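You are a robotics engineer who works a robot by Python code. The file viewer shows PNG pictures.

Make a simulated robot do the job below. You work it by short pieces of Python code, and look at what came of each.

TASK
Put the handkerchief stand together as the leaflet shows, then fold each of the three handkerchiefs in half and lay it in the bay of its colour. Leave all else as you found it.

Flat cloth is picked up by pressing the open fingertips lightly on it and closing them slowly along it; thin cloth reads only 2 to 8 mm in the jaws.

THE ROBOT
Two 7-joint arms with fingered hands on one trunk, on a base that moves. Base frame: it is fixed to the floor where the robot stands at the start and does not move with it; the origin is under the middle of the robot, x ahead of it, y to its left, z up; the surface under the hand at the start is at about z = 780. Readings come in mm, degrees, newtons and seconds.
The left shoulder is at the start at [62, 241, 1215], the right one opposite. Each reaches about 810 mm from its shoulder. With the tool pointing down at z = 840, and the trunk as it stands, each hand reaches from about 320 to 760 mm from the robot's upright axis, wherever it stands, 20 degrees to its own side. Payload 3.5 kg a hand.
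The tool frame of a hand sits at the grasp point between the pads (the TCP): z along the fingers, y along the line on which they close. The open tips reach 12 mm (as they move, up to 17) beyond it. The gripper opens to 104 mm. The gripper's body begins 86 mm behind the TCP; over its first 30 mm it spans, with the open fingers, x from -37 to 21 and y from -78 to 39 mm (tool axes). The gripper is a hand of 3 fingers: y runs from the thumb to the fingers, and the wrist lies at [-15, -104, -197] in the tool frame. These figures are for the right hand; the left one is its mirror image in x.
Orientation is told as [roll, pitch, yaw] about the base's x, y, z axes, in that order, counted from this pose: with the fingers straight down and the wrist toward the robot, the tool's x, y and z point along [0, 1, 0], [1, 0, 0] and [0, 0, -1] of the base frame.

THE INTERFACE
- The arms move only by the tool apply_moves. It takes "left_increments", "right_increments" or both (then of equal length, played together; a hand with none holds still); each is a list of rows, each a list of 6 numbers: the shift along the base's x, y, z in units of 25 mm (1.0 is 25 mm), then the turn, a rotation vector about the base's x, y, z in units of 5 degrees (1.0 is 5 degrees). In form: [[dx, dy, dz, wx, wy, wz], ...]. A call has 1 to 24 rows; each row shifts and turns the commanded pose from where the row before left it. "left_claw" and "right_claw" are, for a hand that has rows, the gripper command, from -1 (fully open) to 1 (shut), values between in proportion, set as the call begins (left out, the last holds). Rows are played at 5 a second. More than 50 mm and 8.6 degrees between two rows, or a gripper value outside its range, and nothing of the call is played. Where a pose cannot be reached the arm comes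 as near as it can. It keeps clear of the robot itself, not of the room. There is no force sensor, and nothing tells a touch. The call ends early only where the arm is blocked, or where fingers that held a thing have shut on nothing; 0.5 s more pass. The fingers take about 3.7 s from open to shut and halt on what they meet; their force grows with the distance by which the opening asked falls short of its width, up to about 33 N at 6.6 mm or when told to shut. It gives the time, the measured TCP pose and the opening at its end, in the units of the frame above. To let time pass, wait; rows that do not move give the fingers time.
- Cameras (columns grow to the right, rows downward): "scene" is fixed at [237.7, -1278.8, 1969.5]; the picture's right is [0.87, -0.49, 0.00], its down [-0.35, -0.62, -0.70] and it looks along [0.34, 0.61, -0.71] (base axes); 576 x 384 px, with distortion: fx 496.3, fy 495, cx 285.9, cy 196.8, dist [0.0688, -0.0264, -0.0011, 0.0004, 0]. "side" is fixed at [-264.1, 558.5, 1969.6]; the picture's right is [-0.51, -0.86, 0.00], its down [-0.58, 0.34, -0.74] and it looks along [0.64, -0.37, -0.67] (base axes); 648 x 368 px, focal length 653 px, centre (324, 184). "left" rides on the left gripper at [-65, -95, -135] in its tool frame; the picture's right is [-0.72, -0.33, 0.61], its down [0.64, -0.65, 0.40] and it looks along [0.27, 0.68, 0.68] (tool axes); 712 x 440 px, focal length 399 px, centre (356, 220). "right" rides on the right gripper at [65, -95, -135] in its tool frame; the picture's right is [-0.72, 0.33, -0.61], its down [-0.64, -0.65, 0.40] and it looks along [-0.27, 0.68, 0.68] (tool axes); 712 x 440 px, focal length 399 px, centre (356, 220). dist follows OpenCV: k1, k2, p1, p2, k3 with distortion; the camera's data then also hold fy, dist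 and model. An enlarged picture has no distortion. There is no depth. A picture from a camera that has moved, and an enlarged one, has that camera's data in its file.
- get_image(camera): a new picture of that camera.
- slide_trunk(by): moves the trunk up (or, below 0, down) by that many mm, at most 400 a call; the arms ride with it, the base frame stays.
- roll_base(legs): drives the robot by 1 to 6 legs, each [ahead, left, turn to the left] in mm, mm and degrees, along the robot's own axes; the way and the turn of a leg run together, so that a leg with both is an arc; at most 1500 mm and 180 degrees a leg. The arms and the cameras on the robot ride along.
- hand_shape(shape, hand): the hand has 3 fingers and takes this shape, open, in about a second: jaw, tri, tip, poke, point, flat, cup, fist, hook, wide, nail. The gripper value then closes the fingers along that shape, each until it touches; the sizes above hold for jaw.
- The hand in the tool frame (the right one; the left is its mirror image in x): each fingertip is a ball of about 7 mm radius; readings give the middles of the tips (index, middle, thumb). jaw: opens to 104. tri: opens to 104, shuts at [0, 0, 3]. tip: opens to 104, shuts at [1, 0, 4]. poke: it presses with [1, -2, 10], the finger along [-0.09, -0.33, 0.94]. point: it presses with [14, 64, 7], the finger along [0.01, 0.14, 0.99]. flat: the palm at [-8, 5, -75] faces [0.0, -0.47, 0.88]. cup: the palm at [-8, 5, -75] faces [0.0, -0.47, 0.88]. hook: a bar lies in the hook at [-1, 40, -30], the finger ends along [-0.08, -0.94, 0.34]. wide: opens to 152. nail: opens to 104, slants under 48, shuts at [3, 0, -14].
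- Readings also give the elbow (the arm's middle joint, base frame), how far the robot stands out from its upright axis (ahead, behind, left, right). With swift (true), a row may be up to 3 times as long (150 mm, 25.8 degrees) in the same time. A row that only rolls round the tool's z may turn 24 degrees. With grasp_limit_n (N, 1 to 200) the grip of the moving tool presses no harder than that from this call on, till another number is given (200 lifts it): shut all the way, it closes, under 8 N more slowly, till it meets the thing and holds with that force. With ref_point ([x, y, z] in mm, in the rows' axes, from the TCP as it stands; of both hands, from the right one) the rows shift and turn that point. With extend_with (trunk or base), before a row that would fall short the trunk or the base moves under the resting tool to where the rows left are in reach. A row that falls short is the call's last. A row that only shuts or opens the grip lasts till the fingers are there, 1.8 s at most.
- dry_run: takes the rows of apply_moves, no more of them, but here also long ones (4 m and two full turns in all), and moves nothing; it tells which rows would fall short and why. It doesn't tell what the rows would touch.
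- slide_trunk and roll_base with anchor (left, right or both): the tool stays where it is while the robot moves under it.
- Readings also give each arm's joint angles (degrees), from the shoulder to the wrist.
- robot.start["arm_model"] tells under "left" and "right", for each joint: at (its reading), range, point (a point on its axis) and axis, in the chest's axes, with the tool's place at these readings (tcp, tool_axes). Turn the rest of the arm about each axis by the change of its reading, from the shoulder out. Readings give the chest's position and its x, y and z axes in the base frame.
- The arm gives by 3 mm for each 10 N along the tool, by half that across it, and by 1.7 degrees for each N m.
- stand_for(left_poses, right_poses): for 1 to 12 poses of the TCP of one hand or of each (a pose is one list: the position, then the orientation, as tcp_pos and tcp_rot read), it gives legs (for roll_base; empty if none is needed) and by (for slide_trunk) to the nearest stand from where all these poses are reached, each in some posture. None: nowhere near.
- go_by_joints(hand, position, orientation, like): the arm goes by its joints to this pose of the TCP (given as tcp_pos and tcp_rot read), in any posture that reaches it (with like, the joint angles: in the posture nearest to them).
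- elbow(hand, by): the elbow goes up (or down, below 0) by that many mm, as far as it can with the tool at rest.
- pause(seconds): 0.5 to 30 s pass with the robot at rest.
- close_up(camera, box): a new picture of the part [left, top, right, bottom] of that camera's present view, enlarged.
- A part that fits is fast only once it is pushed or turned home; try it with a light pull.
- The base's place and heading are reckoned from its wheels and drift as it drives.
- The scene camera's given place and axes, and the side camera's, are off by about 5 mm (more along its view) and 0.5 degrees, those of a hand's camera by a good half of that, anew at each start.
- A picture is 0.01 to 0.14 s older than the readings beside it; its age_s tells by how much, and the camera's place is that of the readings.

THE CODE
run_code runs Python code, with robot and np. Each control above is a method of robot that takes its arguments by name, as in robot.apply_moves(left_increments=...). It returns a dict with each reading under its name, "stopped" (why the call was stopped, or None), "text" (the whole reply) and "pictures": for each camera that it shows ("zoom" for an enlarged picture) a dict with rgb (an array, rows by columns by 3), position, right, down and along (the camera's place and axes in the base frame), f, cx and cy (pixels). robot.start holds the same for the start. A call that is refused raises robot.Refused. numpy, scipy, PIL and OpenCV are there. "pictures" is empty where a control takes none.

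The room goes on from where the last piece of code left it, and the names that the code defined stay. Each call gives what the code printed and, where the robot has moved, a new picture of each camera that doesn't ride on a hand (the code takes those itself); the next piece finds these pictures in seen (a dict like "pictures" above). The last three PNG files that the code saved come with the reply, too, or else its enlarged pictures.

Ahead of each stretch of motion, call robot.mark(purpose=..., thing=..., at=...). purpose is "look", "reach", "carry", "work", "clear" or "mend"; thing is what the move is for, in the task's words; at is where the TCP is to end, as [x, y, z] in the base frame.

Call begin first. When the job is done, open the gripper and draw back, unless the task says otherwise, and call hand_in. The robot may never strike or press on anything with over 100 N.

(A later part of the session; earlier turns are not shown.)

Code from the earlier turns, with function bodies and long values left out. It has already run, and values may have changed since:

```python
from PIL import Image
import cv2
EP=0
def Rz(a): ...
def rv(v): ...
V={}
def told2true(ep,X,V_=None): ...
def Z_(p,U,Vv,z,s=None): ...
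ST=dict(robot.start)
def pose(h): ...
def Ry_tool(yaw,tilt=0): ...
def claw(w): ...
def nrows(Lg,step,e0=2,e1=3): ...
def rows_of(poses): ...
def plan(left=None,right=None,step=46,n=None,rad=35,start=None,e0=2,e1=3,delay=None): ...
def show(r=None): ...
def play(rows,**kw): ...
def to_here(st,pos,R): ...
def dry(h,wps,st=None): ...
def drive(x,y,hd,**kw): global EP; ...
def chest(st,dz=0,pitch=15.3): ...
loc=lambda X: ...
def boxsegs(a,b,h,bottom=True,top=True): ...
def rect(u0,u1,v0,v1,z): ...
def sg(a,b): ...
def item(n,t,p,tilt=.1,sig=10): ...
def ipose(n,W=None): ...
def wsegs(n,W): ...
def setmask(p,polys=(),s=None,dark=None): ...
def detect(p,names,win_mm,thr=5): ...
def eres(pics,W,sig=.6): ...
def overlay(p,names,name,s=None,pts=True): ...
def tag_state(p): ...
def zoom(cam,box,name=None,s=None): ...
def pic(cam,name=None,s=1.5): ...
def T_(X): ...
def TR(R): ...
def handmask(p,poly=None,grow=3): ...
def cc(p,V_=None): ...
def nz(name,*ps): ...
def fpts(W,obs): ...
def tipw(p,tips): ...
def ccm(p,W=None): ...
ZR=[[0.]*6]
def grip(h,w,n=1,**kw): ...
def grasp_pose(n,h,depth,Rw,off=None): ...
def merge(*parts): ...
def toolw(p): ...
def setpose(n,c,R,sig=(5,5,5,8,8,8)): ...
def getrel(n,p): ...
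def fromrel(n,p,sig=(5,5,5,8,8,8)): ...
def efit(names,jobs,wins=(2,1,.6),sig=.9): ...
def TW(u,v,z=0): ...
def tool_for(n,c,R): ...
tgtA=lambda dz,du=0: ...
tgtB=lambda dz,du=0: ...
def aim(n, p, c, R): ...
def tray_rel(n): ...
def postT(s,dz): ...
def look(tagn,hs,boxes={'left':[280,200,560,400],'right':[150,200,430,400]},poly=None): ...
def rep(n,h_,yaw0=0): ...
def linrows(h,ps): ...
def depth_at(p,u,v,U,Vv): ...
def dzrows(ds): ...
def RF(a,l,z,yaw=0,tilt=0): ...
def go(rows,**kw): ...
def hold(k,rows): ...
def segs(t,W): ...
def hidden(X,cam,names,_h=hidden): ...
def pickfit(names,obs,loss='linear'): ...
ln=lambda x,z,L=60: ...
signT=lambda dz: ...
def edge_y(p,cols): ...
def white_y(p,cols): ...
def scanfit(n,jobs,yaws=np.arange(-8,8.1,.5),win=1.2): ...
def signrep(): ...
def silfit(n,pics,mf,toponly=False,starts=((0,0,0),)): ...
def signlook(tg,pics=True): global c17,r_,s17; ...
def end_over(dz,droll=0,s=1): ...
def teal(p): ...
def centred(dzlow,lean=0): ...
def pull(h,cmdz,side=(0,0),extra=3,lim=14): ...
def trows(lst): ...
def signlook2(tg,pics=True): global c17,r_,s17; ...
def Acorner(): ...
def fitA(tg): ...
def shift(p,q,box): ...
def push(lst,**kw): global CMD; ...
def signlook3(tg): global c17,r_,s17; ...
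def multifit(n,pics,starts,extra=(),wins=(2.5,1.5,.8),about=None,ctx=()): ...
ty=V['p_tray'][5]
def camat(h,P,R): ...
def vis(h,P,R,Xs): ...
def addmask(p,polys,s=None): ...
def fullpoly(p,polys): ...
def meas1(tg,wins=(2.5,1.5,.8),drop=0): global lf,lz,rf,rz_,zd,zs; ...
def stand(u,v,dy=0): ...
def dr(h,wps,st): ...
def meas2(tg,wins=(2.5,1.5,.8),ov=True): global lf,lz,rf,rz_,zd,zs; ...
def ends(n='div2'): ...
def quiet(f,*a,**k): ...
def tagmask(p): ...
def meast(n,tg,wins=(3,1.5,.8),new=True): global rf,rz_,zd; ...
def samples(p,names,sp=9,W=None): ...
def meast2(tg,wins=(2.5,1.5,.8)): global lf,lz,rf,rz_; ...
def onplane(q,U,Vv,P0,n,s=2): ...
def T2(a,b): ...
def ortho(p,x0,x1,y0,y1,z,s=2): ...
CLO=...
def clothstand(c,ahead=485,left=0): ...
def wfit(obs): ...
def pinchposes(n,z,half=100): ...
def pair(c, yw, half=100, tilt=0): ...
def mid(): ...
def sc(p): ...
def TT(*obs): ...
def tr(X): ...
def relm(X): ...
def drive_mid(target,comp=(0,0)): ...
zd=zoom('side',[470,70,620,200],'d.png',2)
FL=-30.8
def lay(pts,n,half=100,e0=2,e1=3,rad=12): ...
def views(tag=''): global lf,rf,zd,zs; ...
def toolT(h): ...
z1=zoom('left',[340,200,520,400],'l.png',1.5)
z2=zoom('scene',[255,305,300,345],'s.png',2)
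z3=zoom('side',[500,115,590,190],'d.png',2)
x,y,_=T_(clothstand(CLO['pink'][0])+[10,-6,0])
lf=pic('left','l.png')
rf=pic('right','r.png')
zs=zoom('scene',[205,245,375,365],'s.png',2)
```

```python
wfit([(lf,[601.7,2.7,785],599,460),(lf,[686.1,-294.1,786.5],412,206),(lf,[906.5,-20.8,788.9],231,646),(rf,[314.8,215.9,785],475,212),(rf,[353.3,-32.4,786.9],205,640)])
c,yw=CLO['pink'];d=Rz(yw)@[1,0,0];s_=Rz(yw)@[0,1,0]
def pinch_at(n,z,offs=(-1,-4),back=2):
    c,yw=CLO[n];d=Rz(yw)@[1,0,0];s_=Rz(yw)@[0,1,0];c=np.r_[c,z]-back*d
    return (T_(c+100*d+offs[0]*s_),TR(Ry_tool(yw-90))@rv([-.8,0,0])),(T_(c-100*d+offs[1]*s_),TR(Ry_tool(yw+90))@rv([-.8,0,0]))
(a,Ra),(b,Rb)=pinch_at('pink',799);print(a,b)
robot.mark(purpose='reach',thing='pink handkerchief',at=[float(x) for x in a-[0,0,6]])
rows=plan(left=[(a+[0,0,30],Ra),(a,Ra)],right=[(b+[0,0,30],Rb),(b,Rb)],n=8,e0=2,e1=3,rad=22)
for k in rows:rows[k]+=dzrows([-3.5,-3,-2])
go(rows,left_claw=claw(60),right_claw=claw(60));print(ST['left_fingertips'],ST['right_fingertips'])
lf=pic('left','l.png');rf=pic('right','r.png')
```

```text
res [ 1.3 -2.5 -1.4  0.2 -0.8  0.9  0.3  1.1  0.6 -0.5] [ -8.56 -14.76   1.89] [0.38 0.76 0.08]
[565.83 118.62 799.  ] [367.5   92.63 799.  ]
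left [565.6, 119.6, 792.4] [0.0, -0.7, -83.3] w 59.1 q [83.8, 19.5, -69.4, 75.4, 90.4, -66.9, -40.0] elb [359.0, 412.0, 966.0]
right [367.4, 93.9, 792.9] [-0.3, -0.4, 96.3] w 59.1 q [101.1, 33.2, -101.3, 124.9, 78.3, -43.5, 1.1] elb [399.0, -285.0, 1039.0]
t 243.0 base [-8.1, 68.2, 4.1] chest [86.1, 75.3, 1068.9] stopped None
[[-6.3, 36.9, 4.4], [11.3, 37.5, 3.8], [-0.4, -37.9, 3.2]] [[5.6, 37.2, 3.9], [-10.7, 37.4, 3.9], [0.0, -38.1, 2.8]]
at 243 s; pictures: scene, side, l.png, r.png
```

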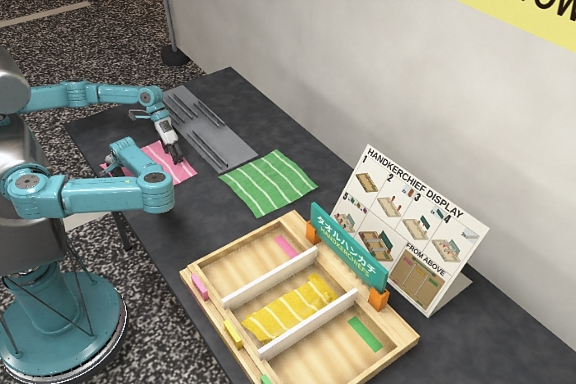

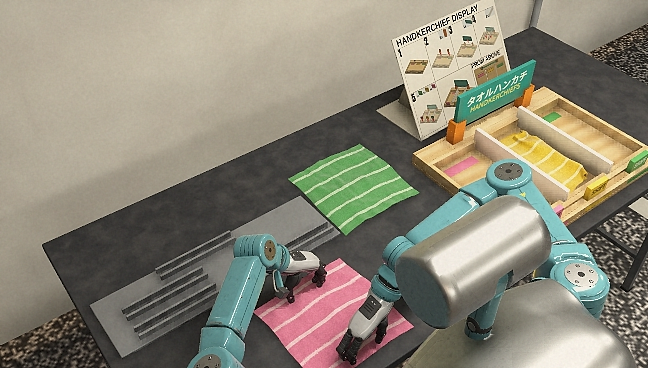

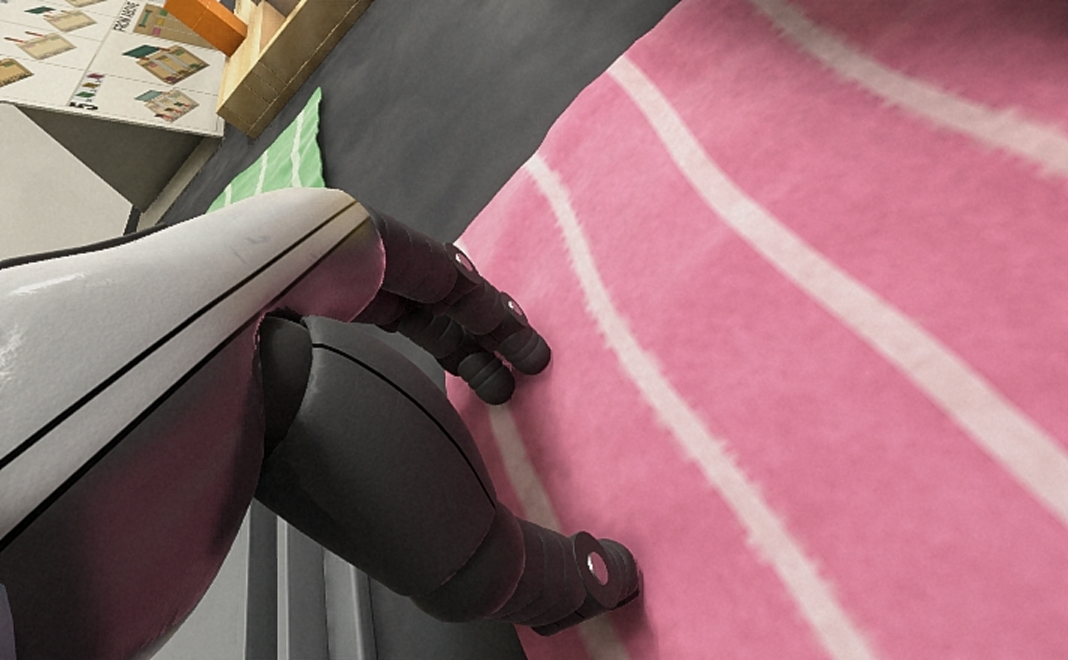

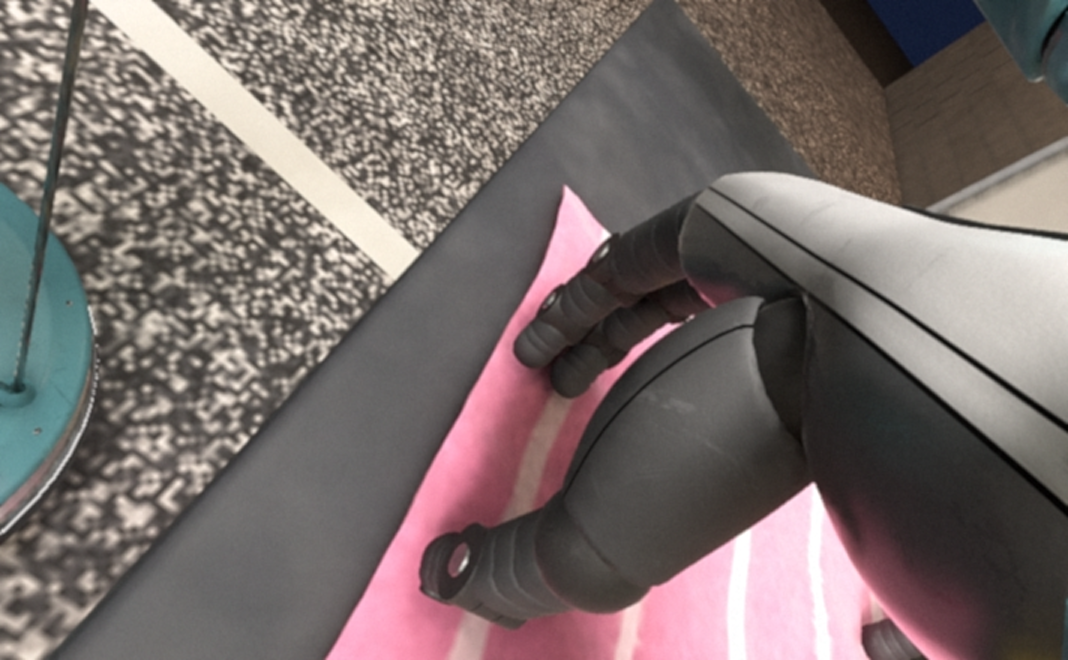

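```python
robot.mark(purpose='work',thing='pink handkerchief',at=[float(x) for x in np.r_[ST['left_tcp_pos'][:2],1000]])
play({'left_increments':ZR*3,'right_increments':ZR*3},left_claw=1,right_claw=1,grasp_limit_n=20);show();print(ST['left_fingertips'],ST['right_fingertips'])
ds=[3,5,7,8,8,6]
go({'left_increments':dzrows(ds),'right_increments':dzrows(ds)});print(ST['left_fingertips'],ST['right_fingertips'])
lf=pic('left','l.png');rf=pic('right','r.png');zd=zoom('side',[240,230,430,368],'d.png',2)
```

```text
left [565.8, 118.3, 792.5] [-0.1, -0.8, -83.3] w 1.8 q [83.8, 19.4, -69.3, 75.3, 90.5, -66.9, -40.0] elb [360.0, 411.0, 966.0]
right [368.1, 93.8, 792.6] [-0.3, -0.6, 96.3] w 0.0 q [101.0, 33.3, -101.3, 124.8, 78.4, -43.3, 0.9] elb [399.0, -286.0, 1038.0]
t 246.6 base [-8.1, 68.2, 4.1] chest [86.3, 75.2, 1068.8] stopped None
[[-6.6, -0.2, 1.9], [9.4, -3.1, 1.7], [-2.1, -14.0, 1.5]] [[5.4, -4.6, 2.1], [-9.0, -3.4, 1.8], [1.3, -15.7, 2.0]]
left [565.1, 119.3, 828.1] [-0.2, -0.7, -83.3] w 0.0 q [87.8, 20.2, -69.2, 77.3, 92.7, -69.2, -37.1] elb [365.0, 415.0, 985.0]
right [368.3, 93.7, 827.9] [-0.3, -0.6, 96.3] w 0.0 q [104.9, 33.9, -97.8, 126.4, 84.1, -46.2, 0.8] elb [399.0, -288.0, 1057.0]
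t 248.4 base [-8.1, 68.2, 4.1] chest [86.8, 75.4, 1068.1] stopped None
[[-6.0, -0.4, 2.8], [9.4, -3.1, 1.7], [-2.1, -13.6, 1.6]] [[4.9, -3.2, 1.4], [-8.8, -3.1, 3.4], [1.2, -13.6, 1.6]]
at 249 s; pictures: scene, side, l.png, r.png, d.png
```

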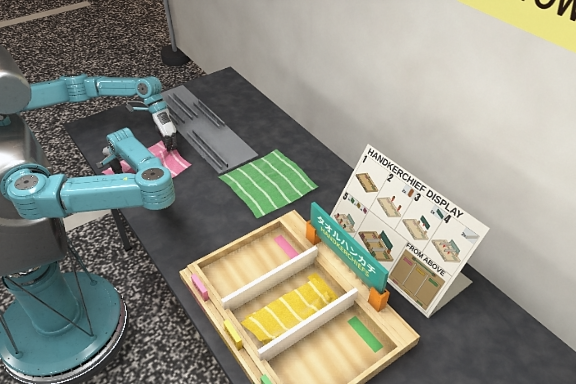

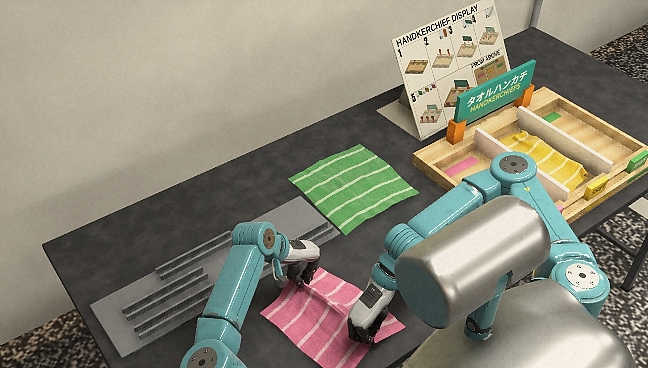

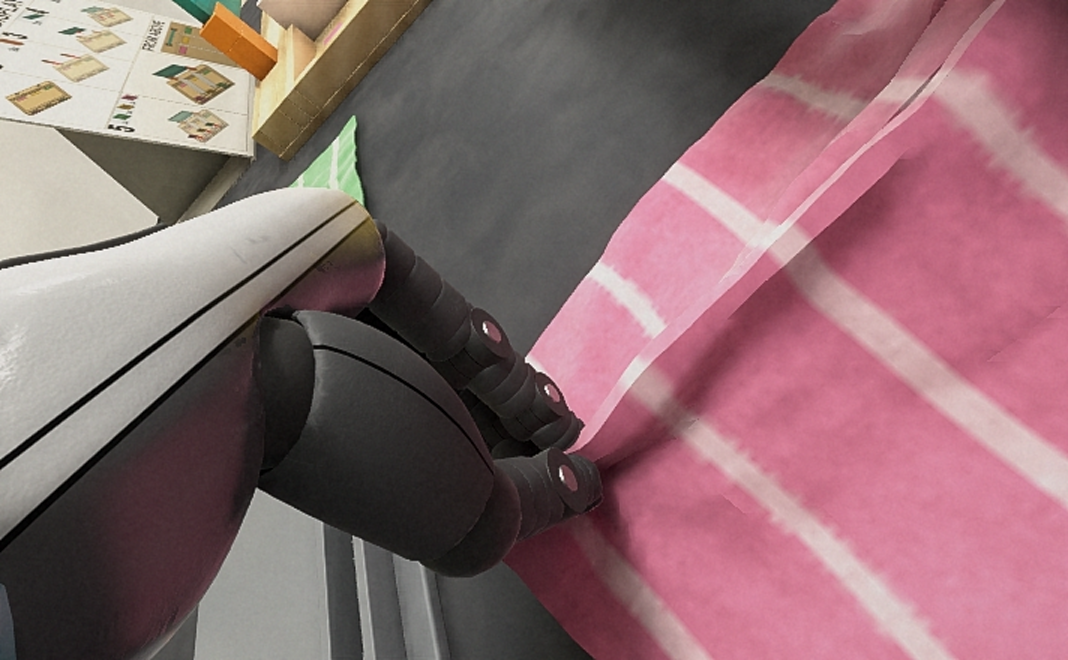

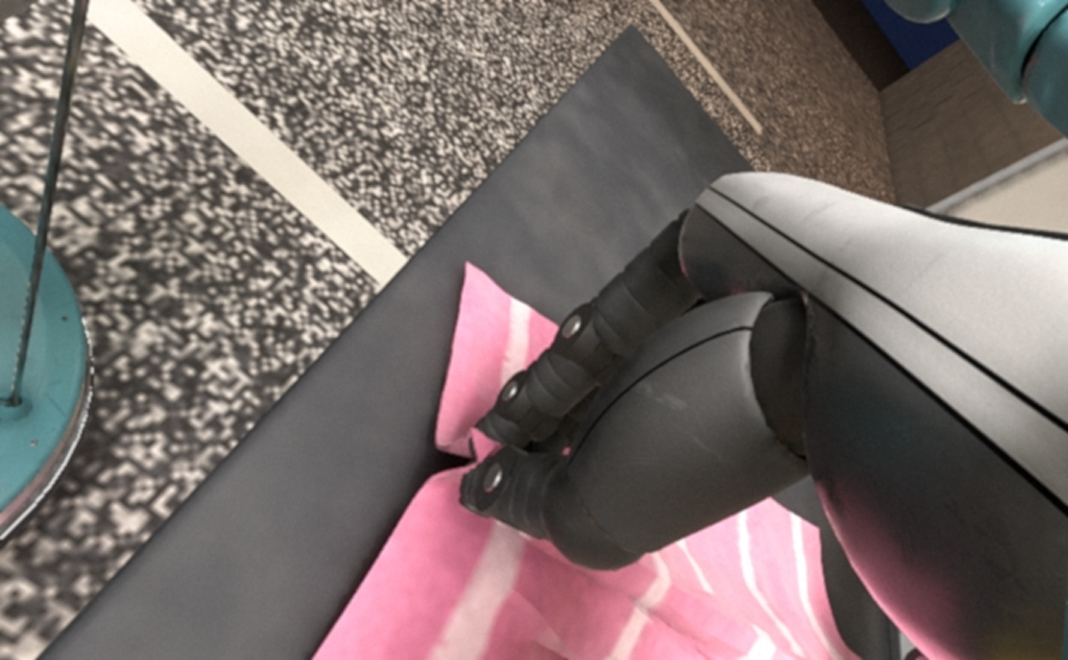

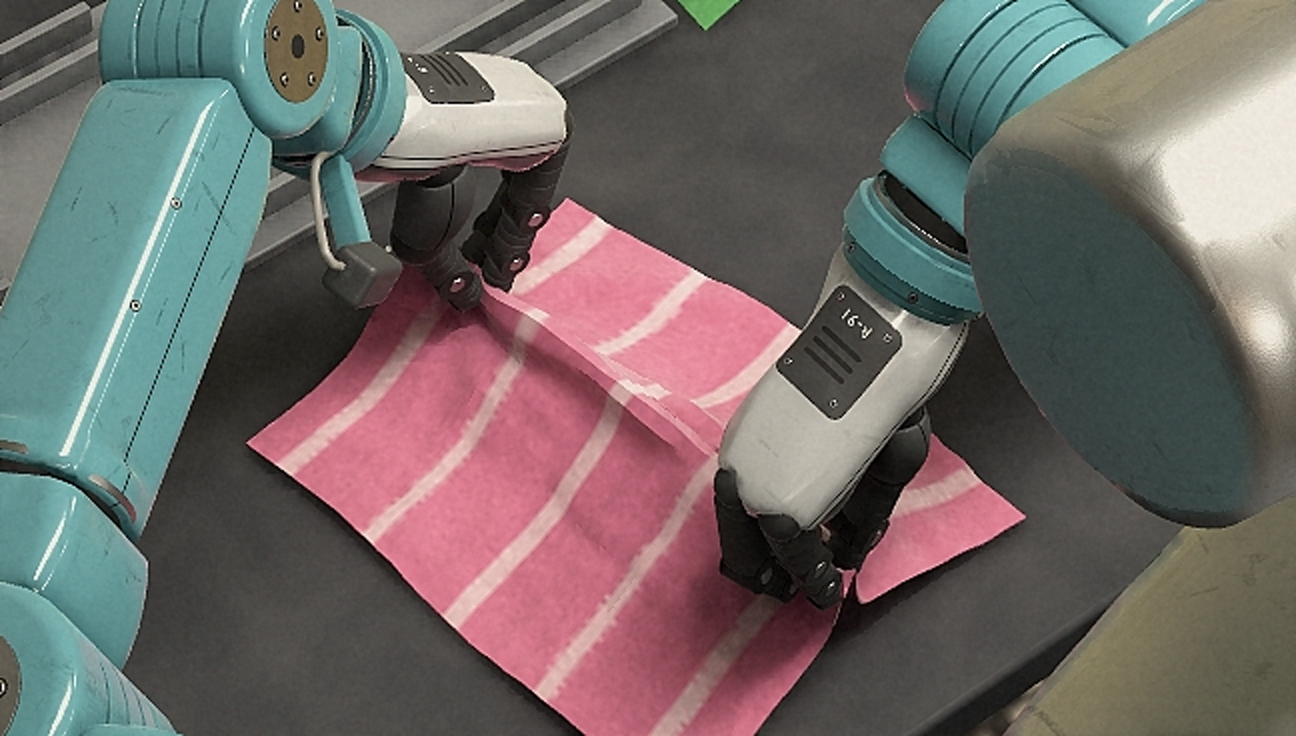

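```python
c=mid();c[2]=965
(a,Ra),(b,Rb)=pair(c,ty)
go(plan(left=[(a,Ra)],right=[(b,Rb)],n=12,e0=2,e1=4));print(ST['left_fingertips'],ST['right_fingertips'])
lf=pic('left');rf=pic('right');zd=zoom('side',[220,200,420,368],'d.png',2);zs=zoom('scene',[80,80,230,220],'s.png',2)
im=lambda p,w,h:cv2.resize(np.asarray(p['rgb']).astype(np.uint8),(w,h),interpolation=cv2.INTER_CUBIC)
Image.fromarray(np.vstack([im(lf,1068,660),im(rf,1068,660)])).save('h.png')
```

```text
left [566.8, 112.6, 964.5] [0.1, -0.4, -86.2] w 0.0 q [101.8, 15.7, -63.9, 71.2, 100.2, -82.0, -35.0] elb [381.0, 394.0, 1060.0]
right [366.4, 99.3, 964.7] [0.2, -0.2, 94.4] w 0.0 q [119.5, 32.6, -84.9, 123.4, 106.2, -56.7, 2.0] elb [392.0, -283.0, 1134.0]
t 251.3 base [-8.1, 68.2, 4.1] chest [86.0, 75.2, 1069.9] stopped None
[[-6.0, -0.4, 2.8], [9.4, -3.1, 1.7], [-2.1, -13.6, 1.6]] [[4.9, -3.2, 1.4], [-8.8, -3.1, 3.4], [1.2, -13.6, 1.6]]
at 252 s; pictures: scene, side, d.png, s.png, h.png
```

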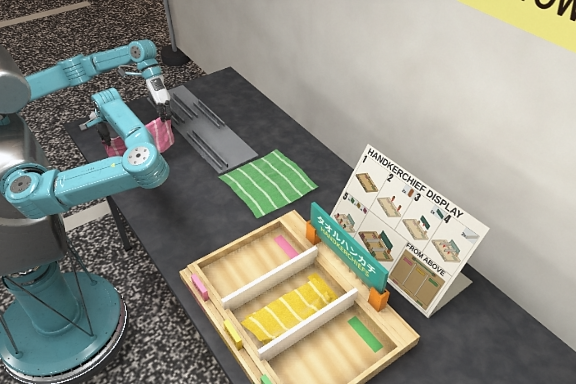

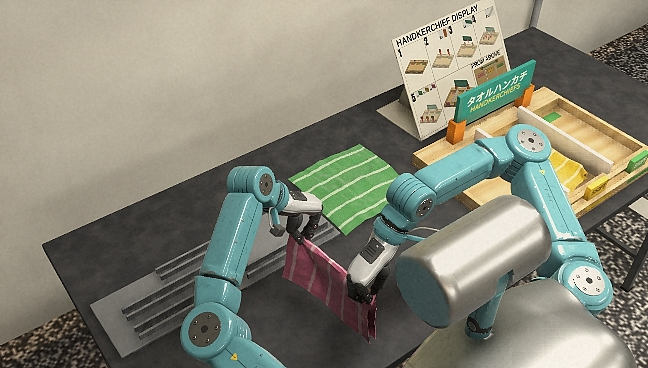

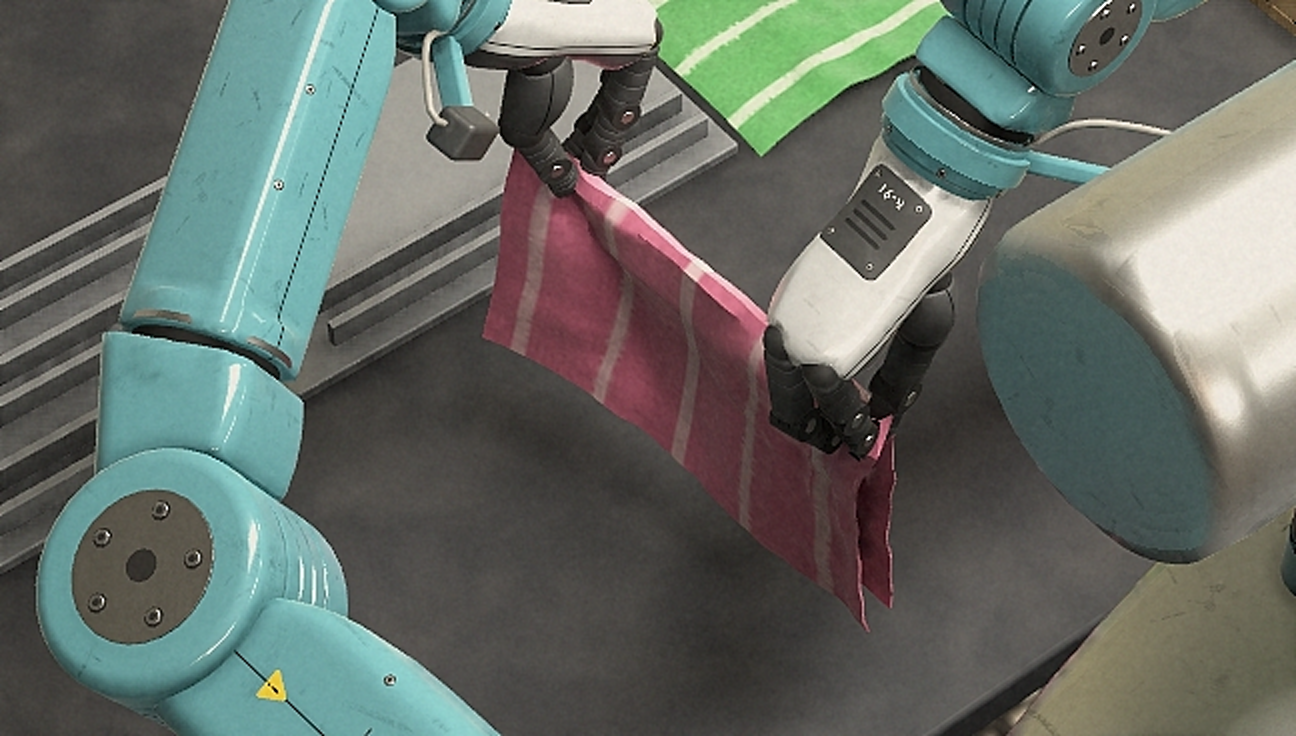

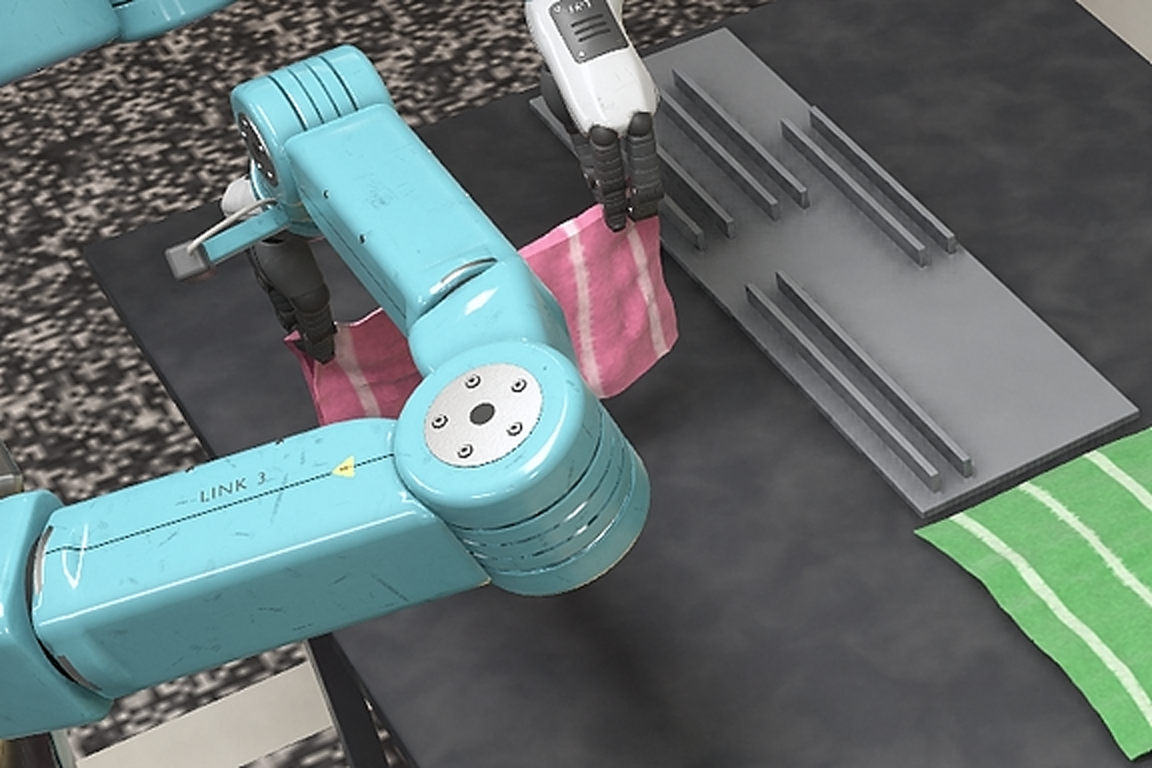

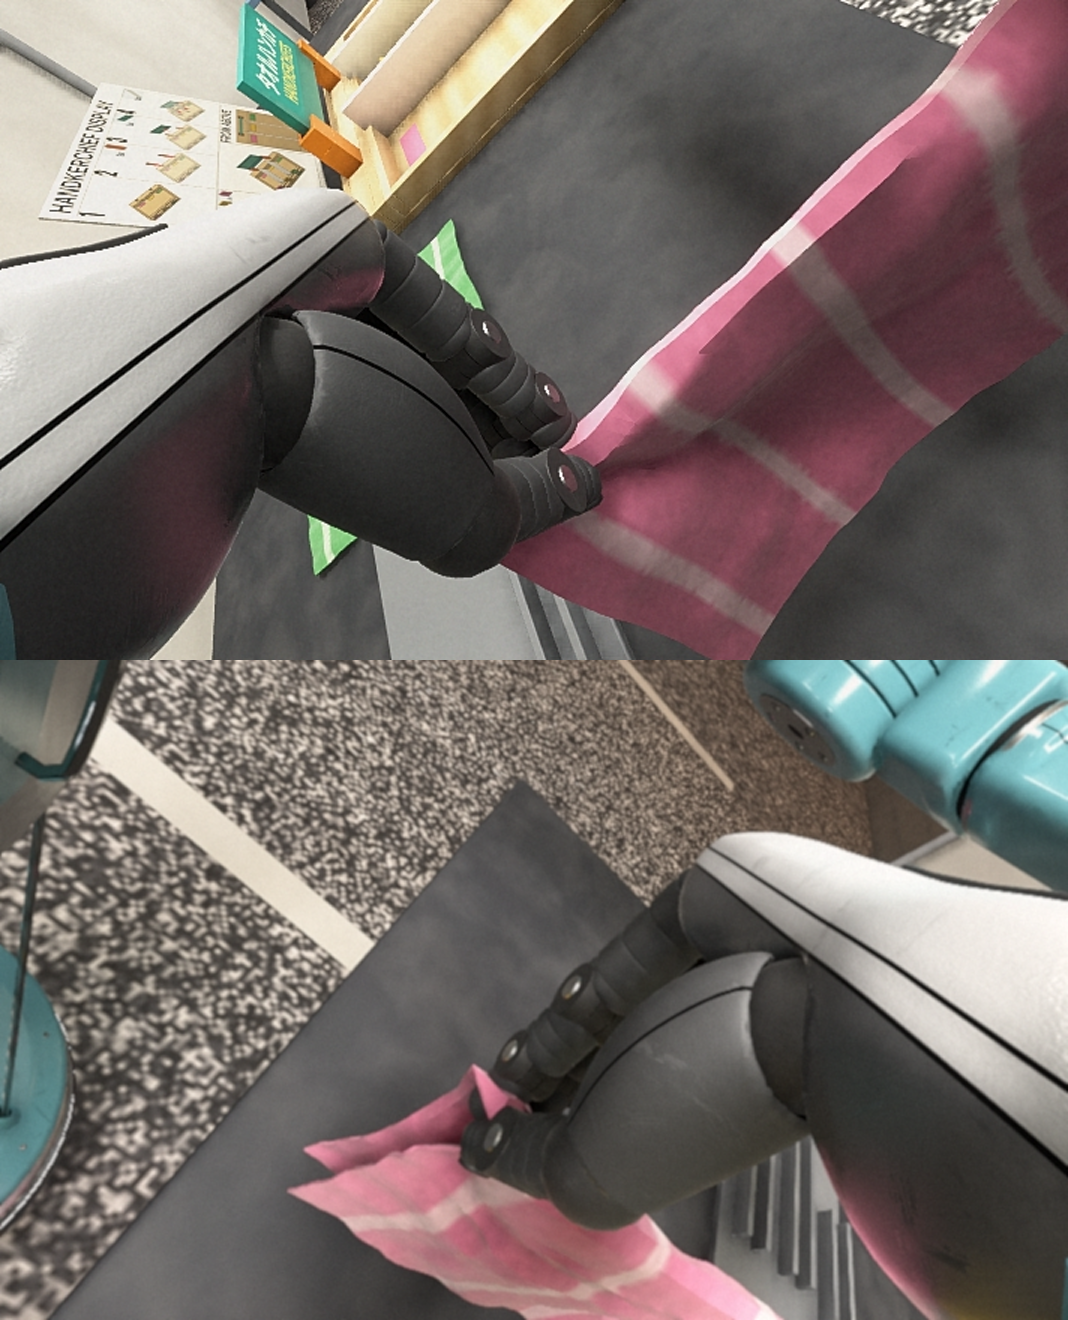

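```python
for nm,o in {'nearL':[(zd,868,632),(rf,303,489)],'nearR':[(zd,892,608),(rf,287,530)],'farL stripe':[(zd,519,353),(lf,771,625)],'L2':[(zd,599,400),(lf,848,520)],'L3':[(zd,679,459),(lf,940,421)],'top near':[(zd,884,432),(rf,474,404)]}.items():
    X,e=TT(*o);print(nm,relm(X),e)
for z in(845,855,865):print(relm(Z_(zs,679,335,z)),relm(Z_(zd,483,336,z)))
```

```text
nearL [-123.    3. -121.] [0.4, 0.4]
nearR [-119.  -14. -121.] [0.1, 0.1]
farL stripe [ 101.   44. -113.] [0.3, 0.3]
L2 [  56.   27. -117.] [0.2, 0.2]
L3 [   7.   14. -122.] [0.2, 0.2]
top near [-118.   -5.   12.] [3.1, 3.1]
[ 124.   20. -120.] [ 125.   49. -120.]
[ 120.    8. -110.] [ 118.   53. -110.]
[ 116.   -4. -100.] [ 111.   58. -100.]
at 252 s; pictures: none, as the robot has not moved
```

```python
robot.mark(purpose='carry',thing='pink handkerchief',at=[float(x) for x in T_(TW(-86,226,FL+34))])
drive_mid(TW(-188,140,0),(-12,4))
lf=pic('left','l.png');rf=pic('right','r.png')
```

```text
left [672.6, -501.1, 964.3] [0.1, -0.4, -87.4] w 0.0 q [101.8, 15.7, -64.0, 71.2, 100.2, -82.0, -35.1] elb [492.0, -216.0, 1060.0]
right [471.8, -510.4, 964.4] [0.2, -0.2, 93.2] w 0.0 q [119.5, 32.6, -84.9, 123.4, 106.2, -56.7, 2.0] elb [489.0, -893.0, 1134.0]
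t 255.8 base [97.2, -540.0, 3.0] chest [190.8, -528.5, 1069.9] stopped None
at 258 s; pictures: scene, side, l.png, r.png
```

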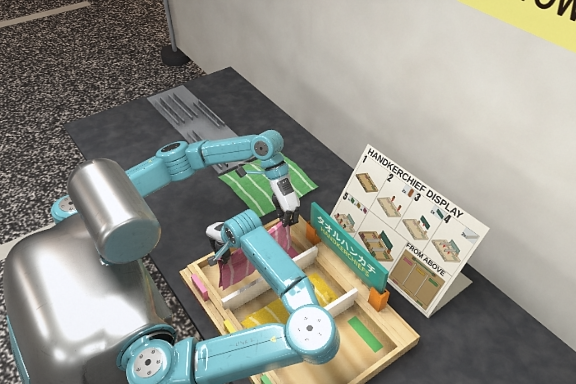

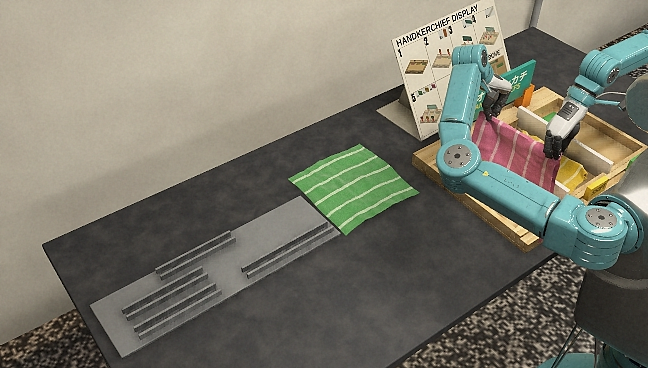

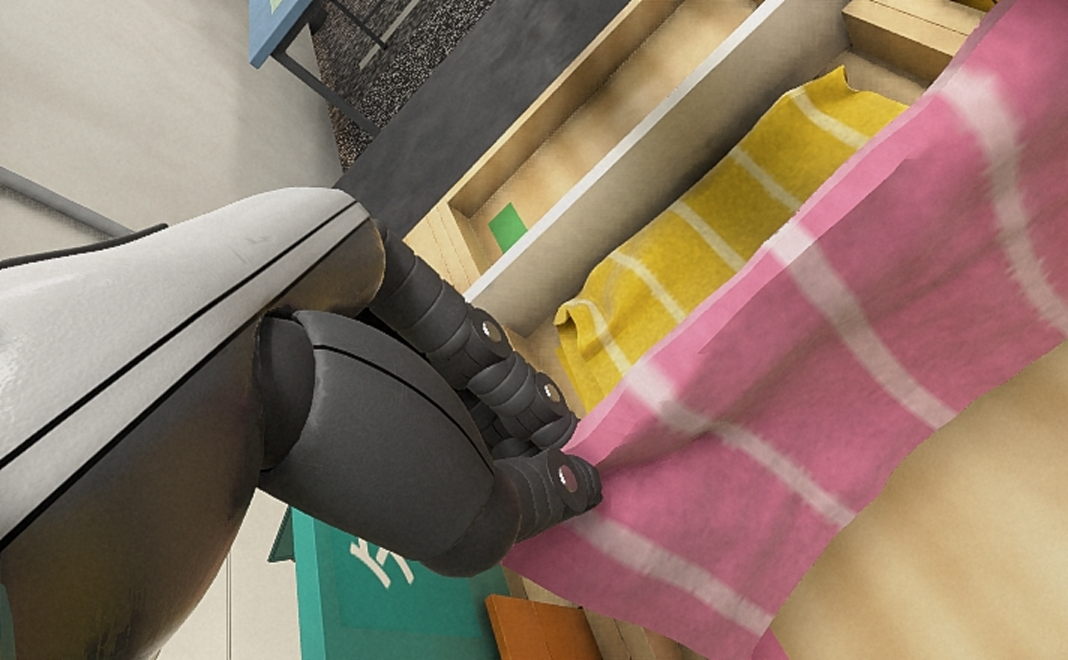

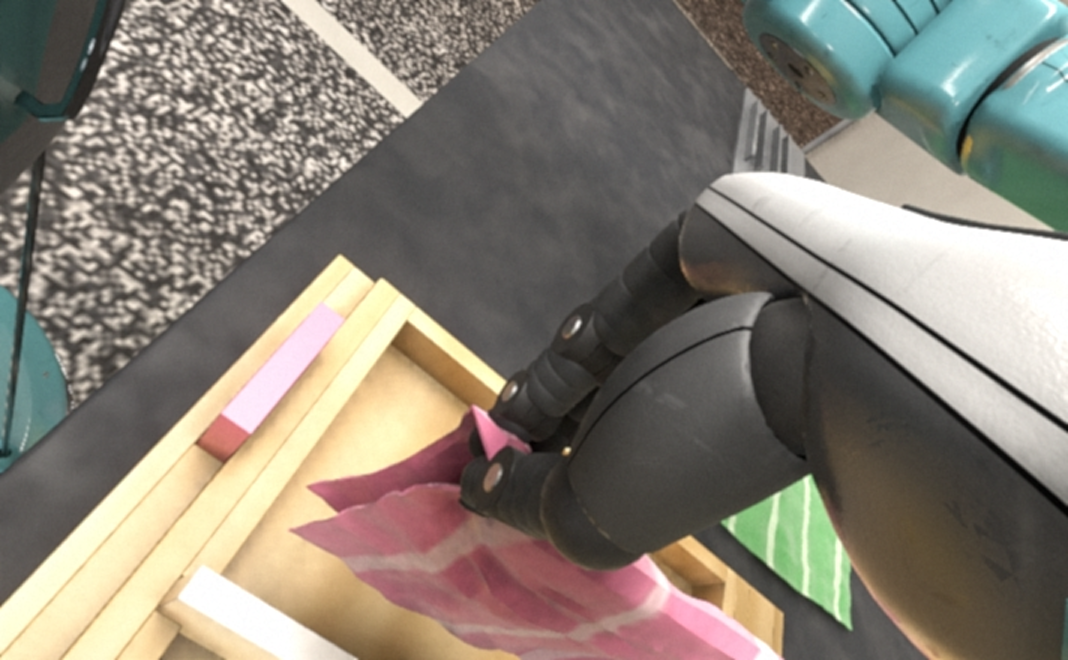

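```python
wfit([(rf,TW(-341.8,93.9,35),202,564),(rf,TW(-341.8,81.9,35),177,598),(rf,TW(-330.3,259.6,0),407,320),(lf,TW(-30.3,-93.9,35),463,295),(lf,TW(-85.4,-230.6,-29.3),510,201),(lf,TW(-40.5,-259.6,0),448,203)])
print('mid',tr(mid()),[tr(told2true(EP,ST[h+'_tcp_pos'])) for h in('left','right')])
def lay2(pts,n,half=100.3,e0=2,e1=3,rad=12):
    L_=[];R_=[]
    for u,v,H,tl,tr_ in pts:
        L_.append(pair(TW(u,v,FL+H),ty,half,tl)[0]);R_.append(pair(TW(u,v,FL+H),ty,half,tr_)[1])
    return plan(left=L_,right=R_,n=n,e0=e0,e1=e1,rad=rad)
rows=lay2([(-186,136,160,-8,-2),(-186,124,132,-24,-10)],n=8)
go(rows)
def views(sb=[195,205,345,325],db=[440,90,600,220]):
    global lf,rf,zs,zd
    lf=pic('left');rf=pic('right');zs=zoom('scene',sb);zd=zoom('side',db)
    Image.fromarray(np.vstack([im(lf,1068,660),im(rf,1068,660)])).save('h.png')
    Image.fromarray(im(zs,1152,768)).save('s.png');Image.fromarray(im(zd,1296,736)).save('d.png')
views()
```

```text
res [-0.2 -0.4 -0.7 -0.7 -0.1 -0.2 -5.   2.4  0.3 -1.4 -0.6 -2.2] [ 10.12 -20.34   2.53] [0.31 0.74 0.11]
mid [-202.79  135.61  143.23] [array([-102.29,  134.59,  143.18]), array([-303.3 ,  136.64,  143.27])]
left [689.4, -511.2, 922.3] [0.1, -24.1, -86.6] w 0.0 q [84.2, 20.9, -53.4, 74.0, 106.3, -67.3, -49.1] elb [470.0, -188.0, 977.0]
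right [489.3, -522.0, 922.8] [0.1, 9.9, 93.4] w 0.0 q [118.7, 27.8, -90.1, 118.9, 103.3, -62.6, 0.6] elb [500.0, -870.0, 1130.0]
t 259.8 base [97.2, -540.3, 3.0] chest [190.7, -528.8, 1069.9] stopped None
at 260 s; pictures: scene, side, h.png, s.png, d.png
```

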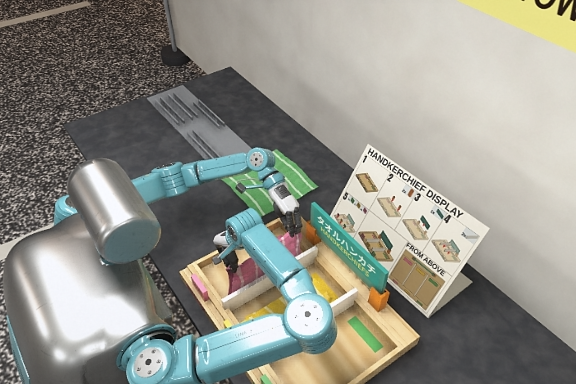

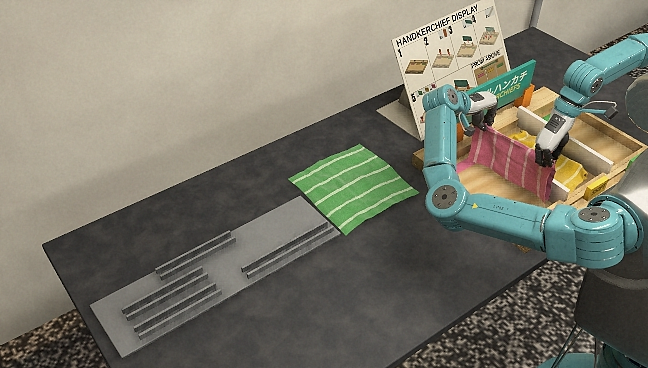

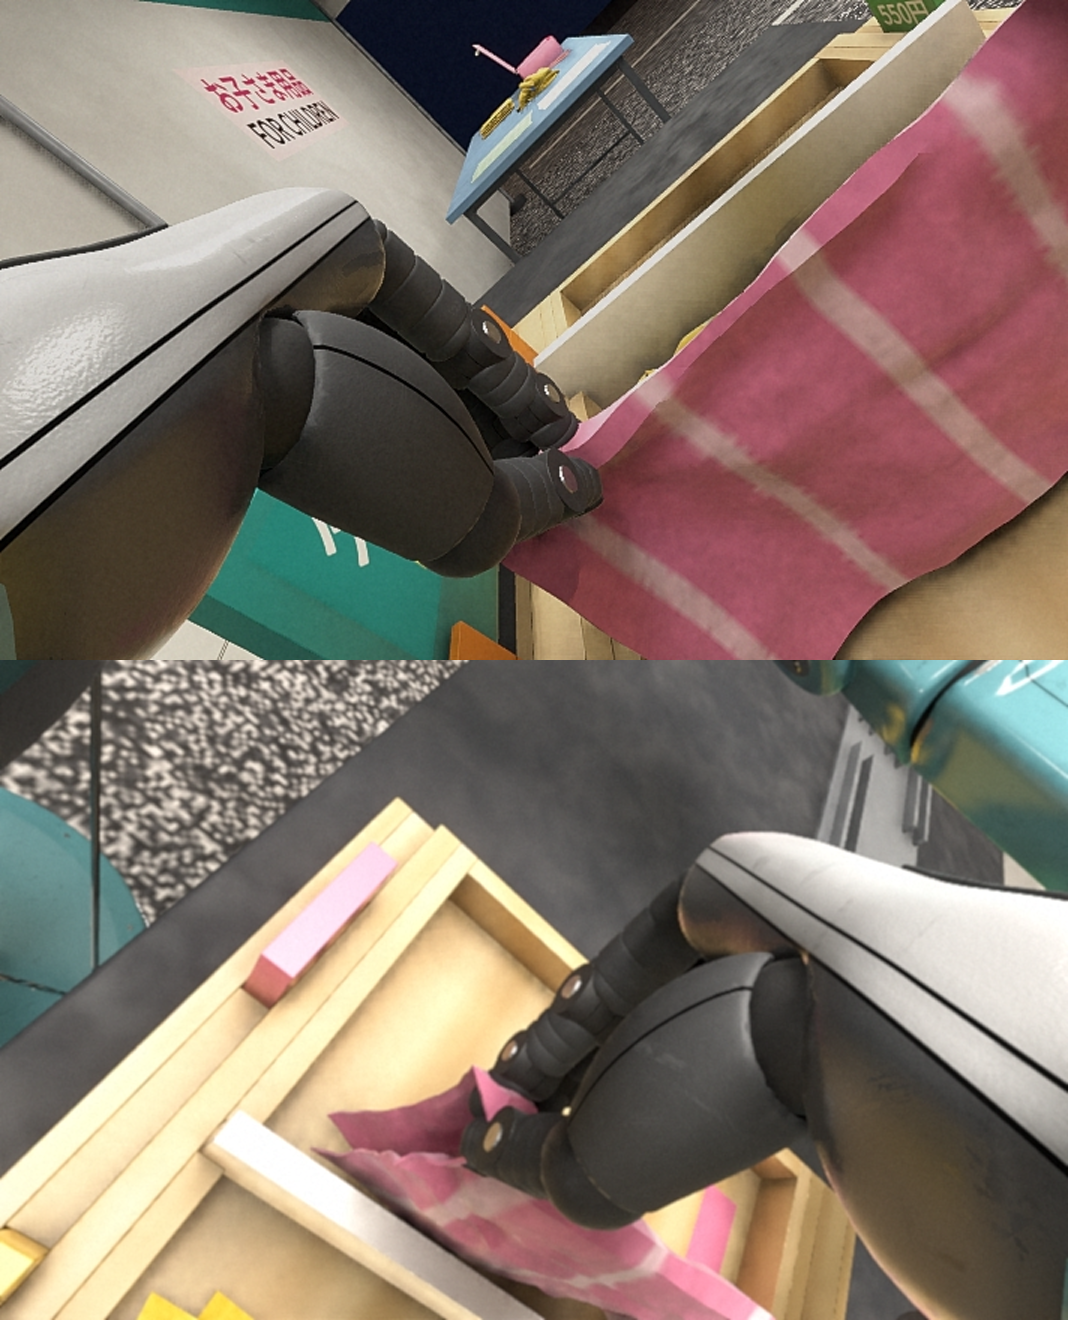

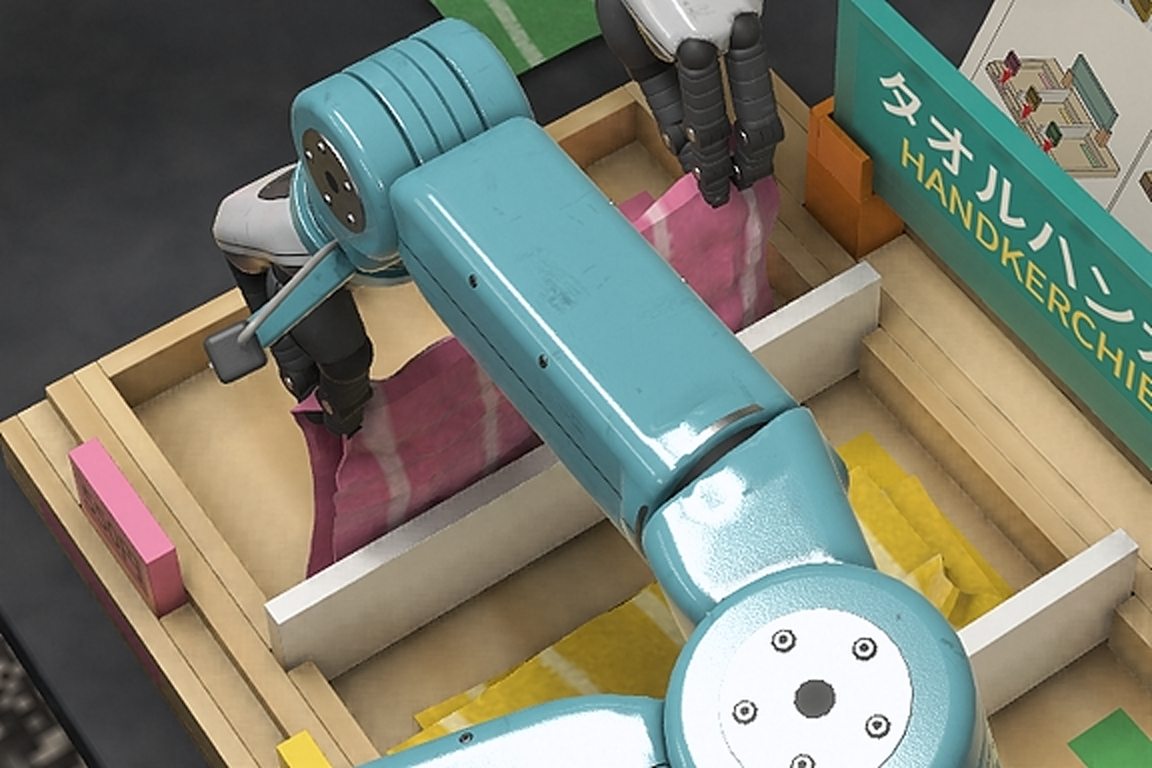

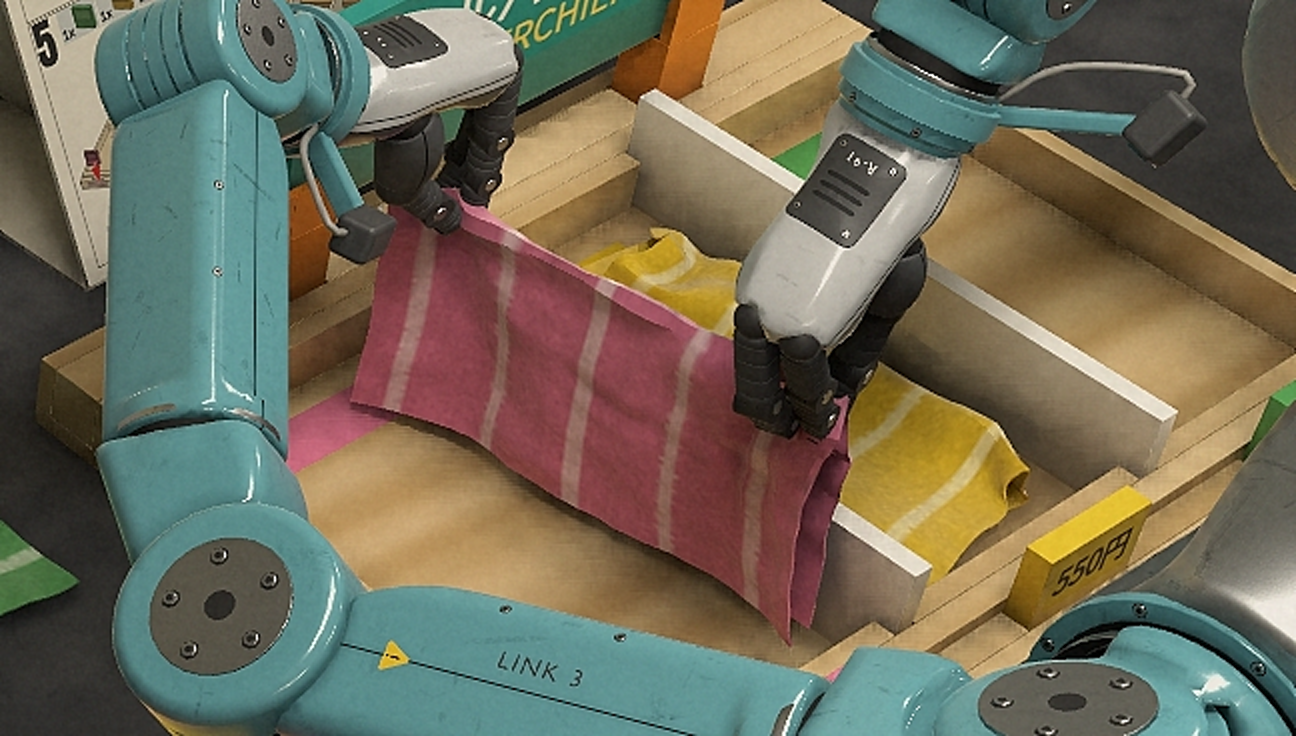

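```python
import inspect
show()
```

```text
left [689.4, -511.2, 922.3] [0.1, -24.1, -86.6] w 0.0 q [84.2, 20.9, -53.4, 74.0, 106.3, -67.3, -49.1] elb [470.0, -188.0, 977.0]
right [489.3, -522.0, 922.8] [0.1, 9.9, 93.4] w 0.0 q [118.7, 27.8, -90.1, 118.9, 103.3, -62.6, 0.6] elb [500.0, -870.0, 1130.0]
t 259.8 base [97.2, -540.3, 3.0] chest [190.7, -528.8, 1069.9] stopped None
at 260 s; pictures: none, as the robot has not moved
```

```python
views([195,195,365,325],[400,90,580,230])
```

```text
at 260 s; pictures: h.png, s.png, d.png
```

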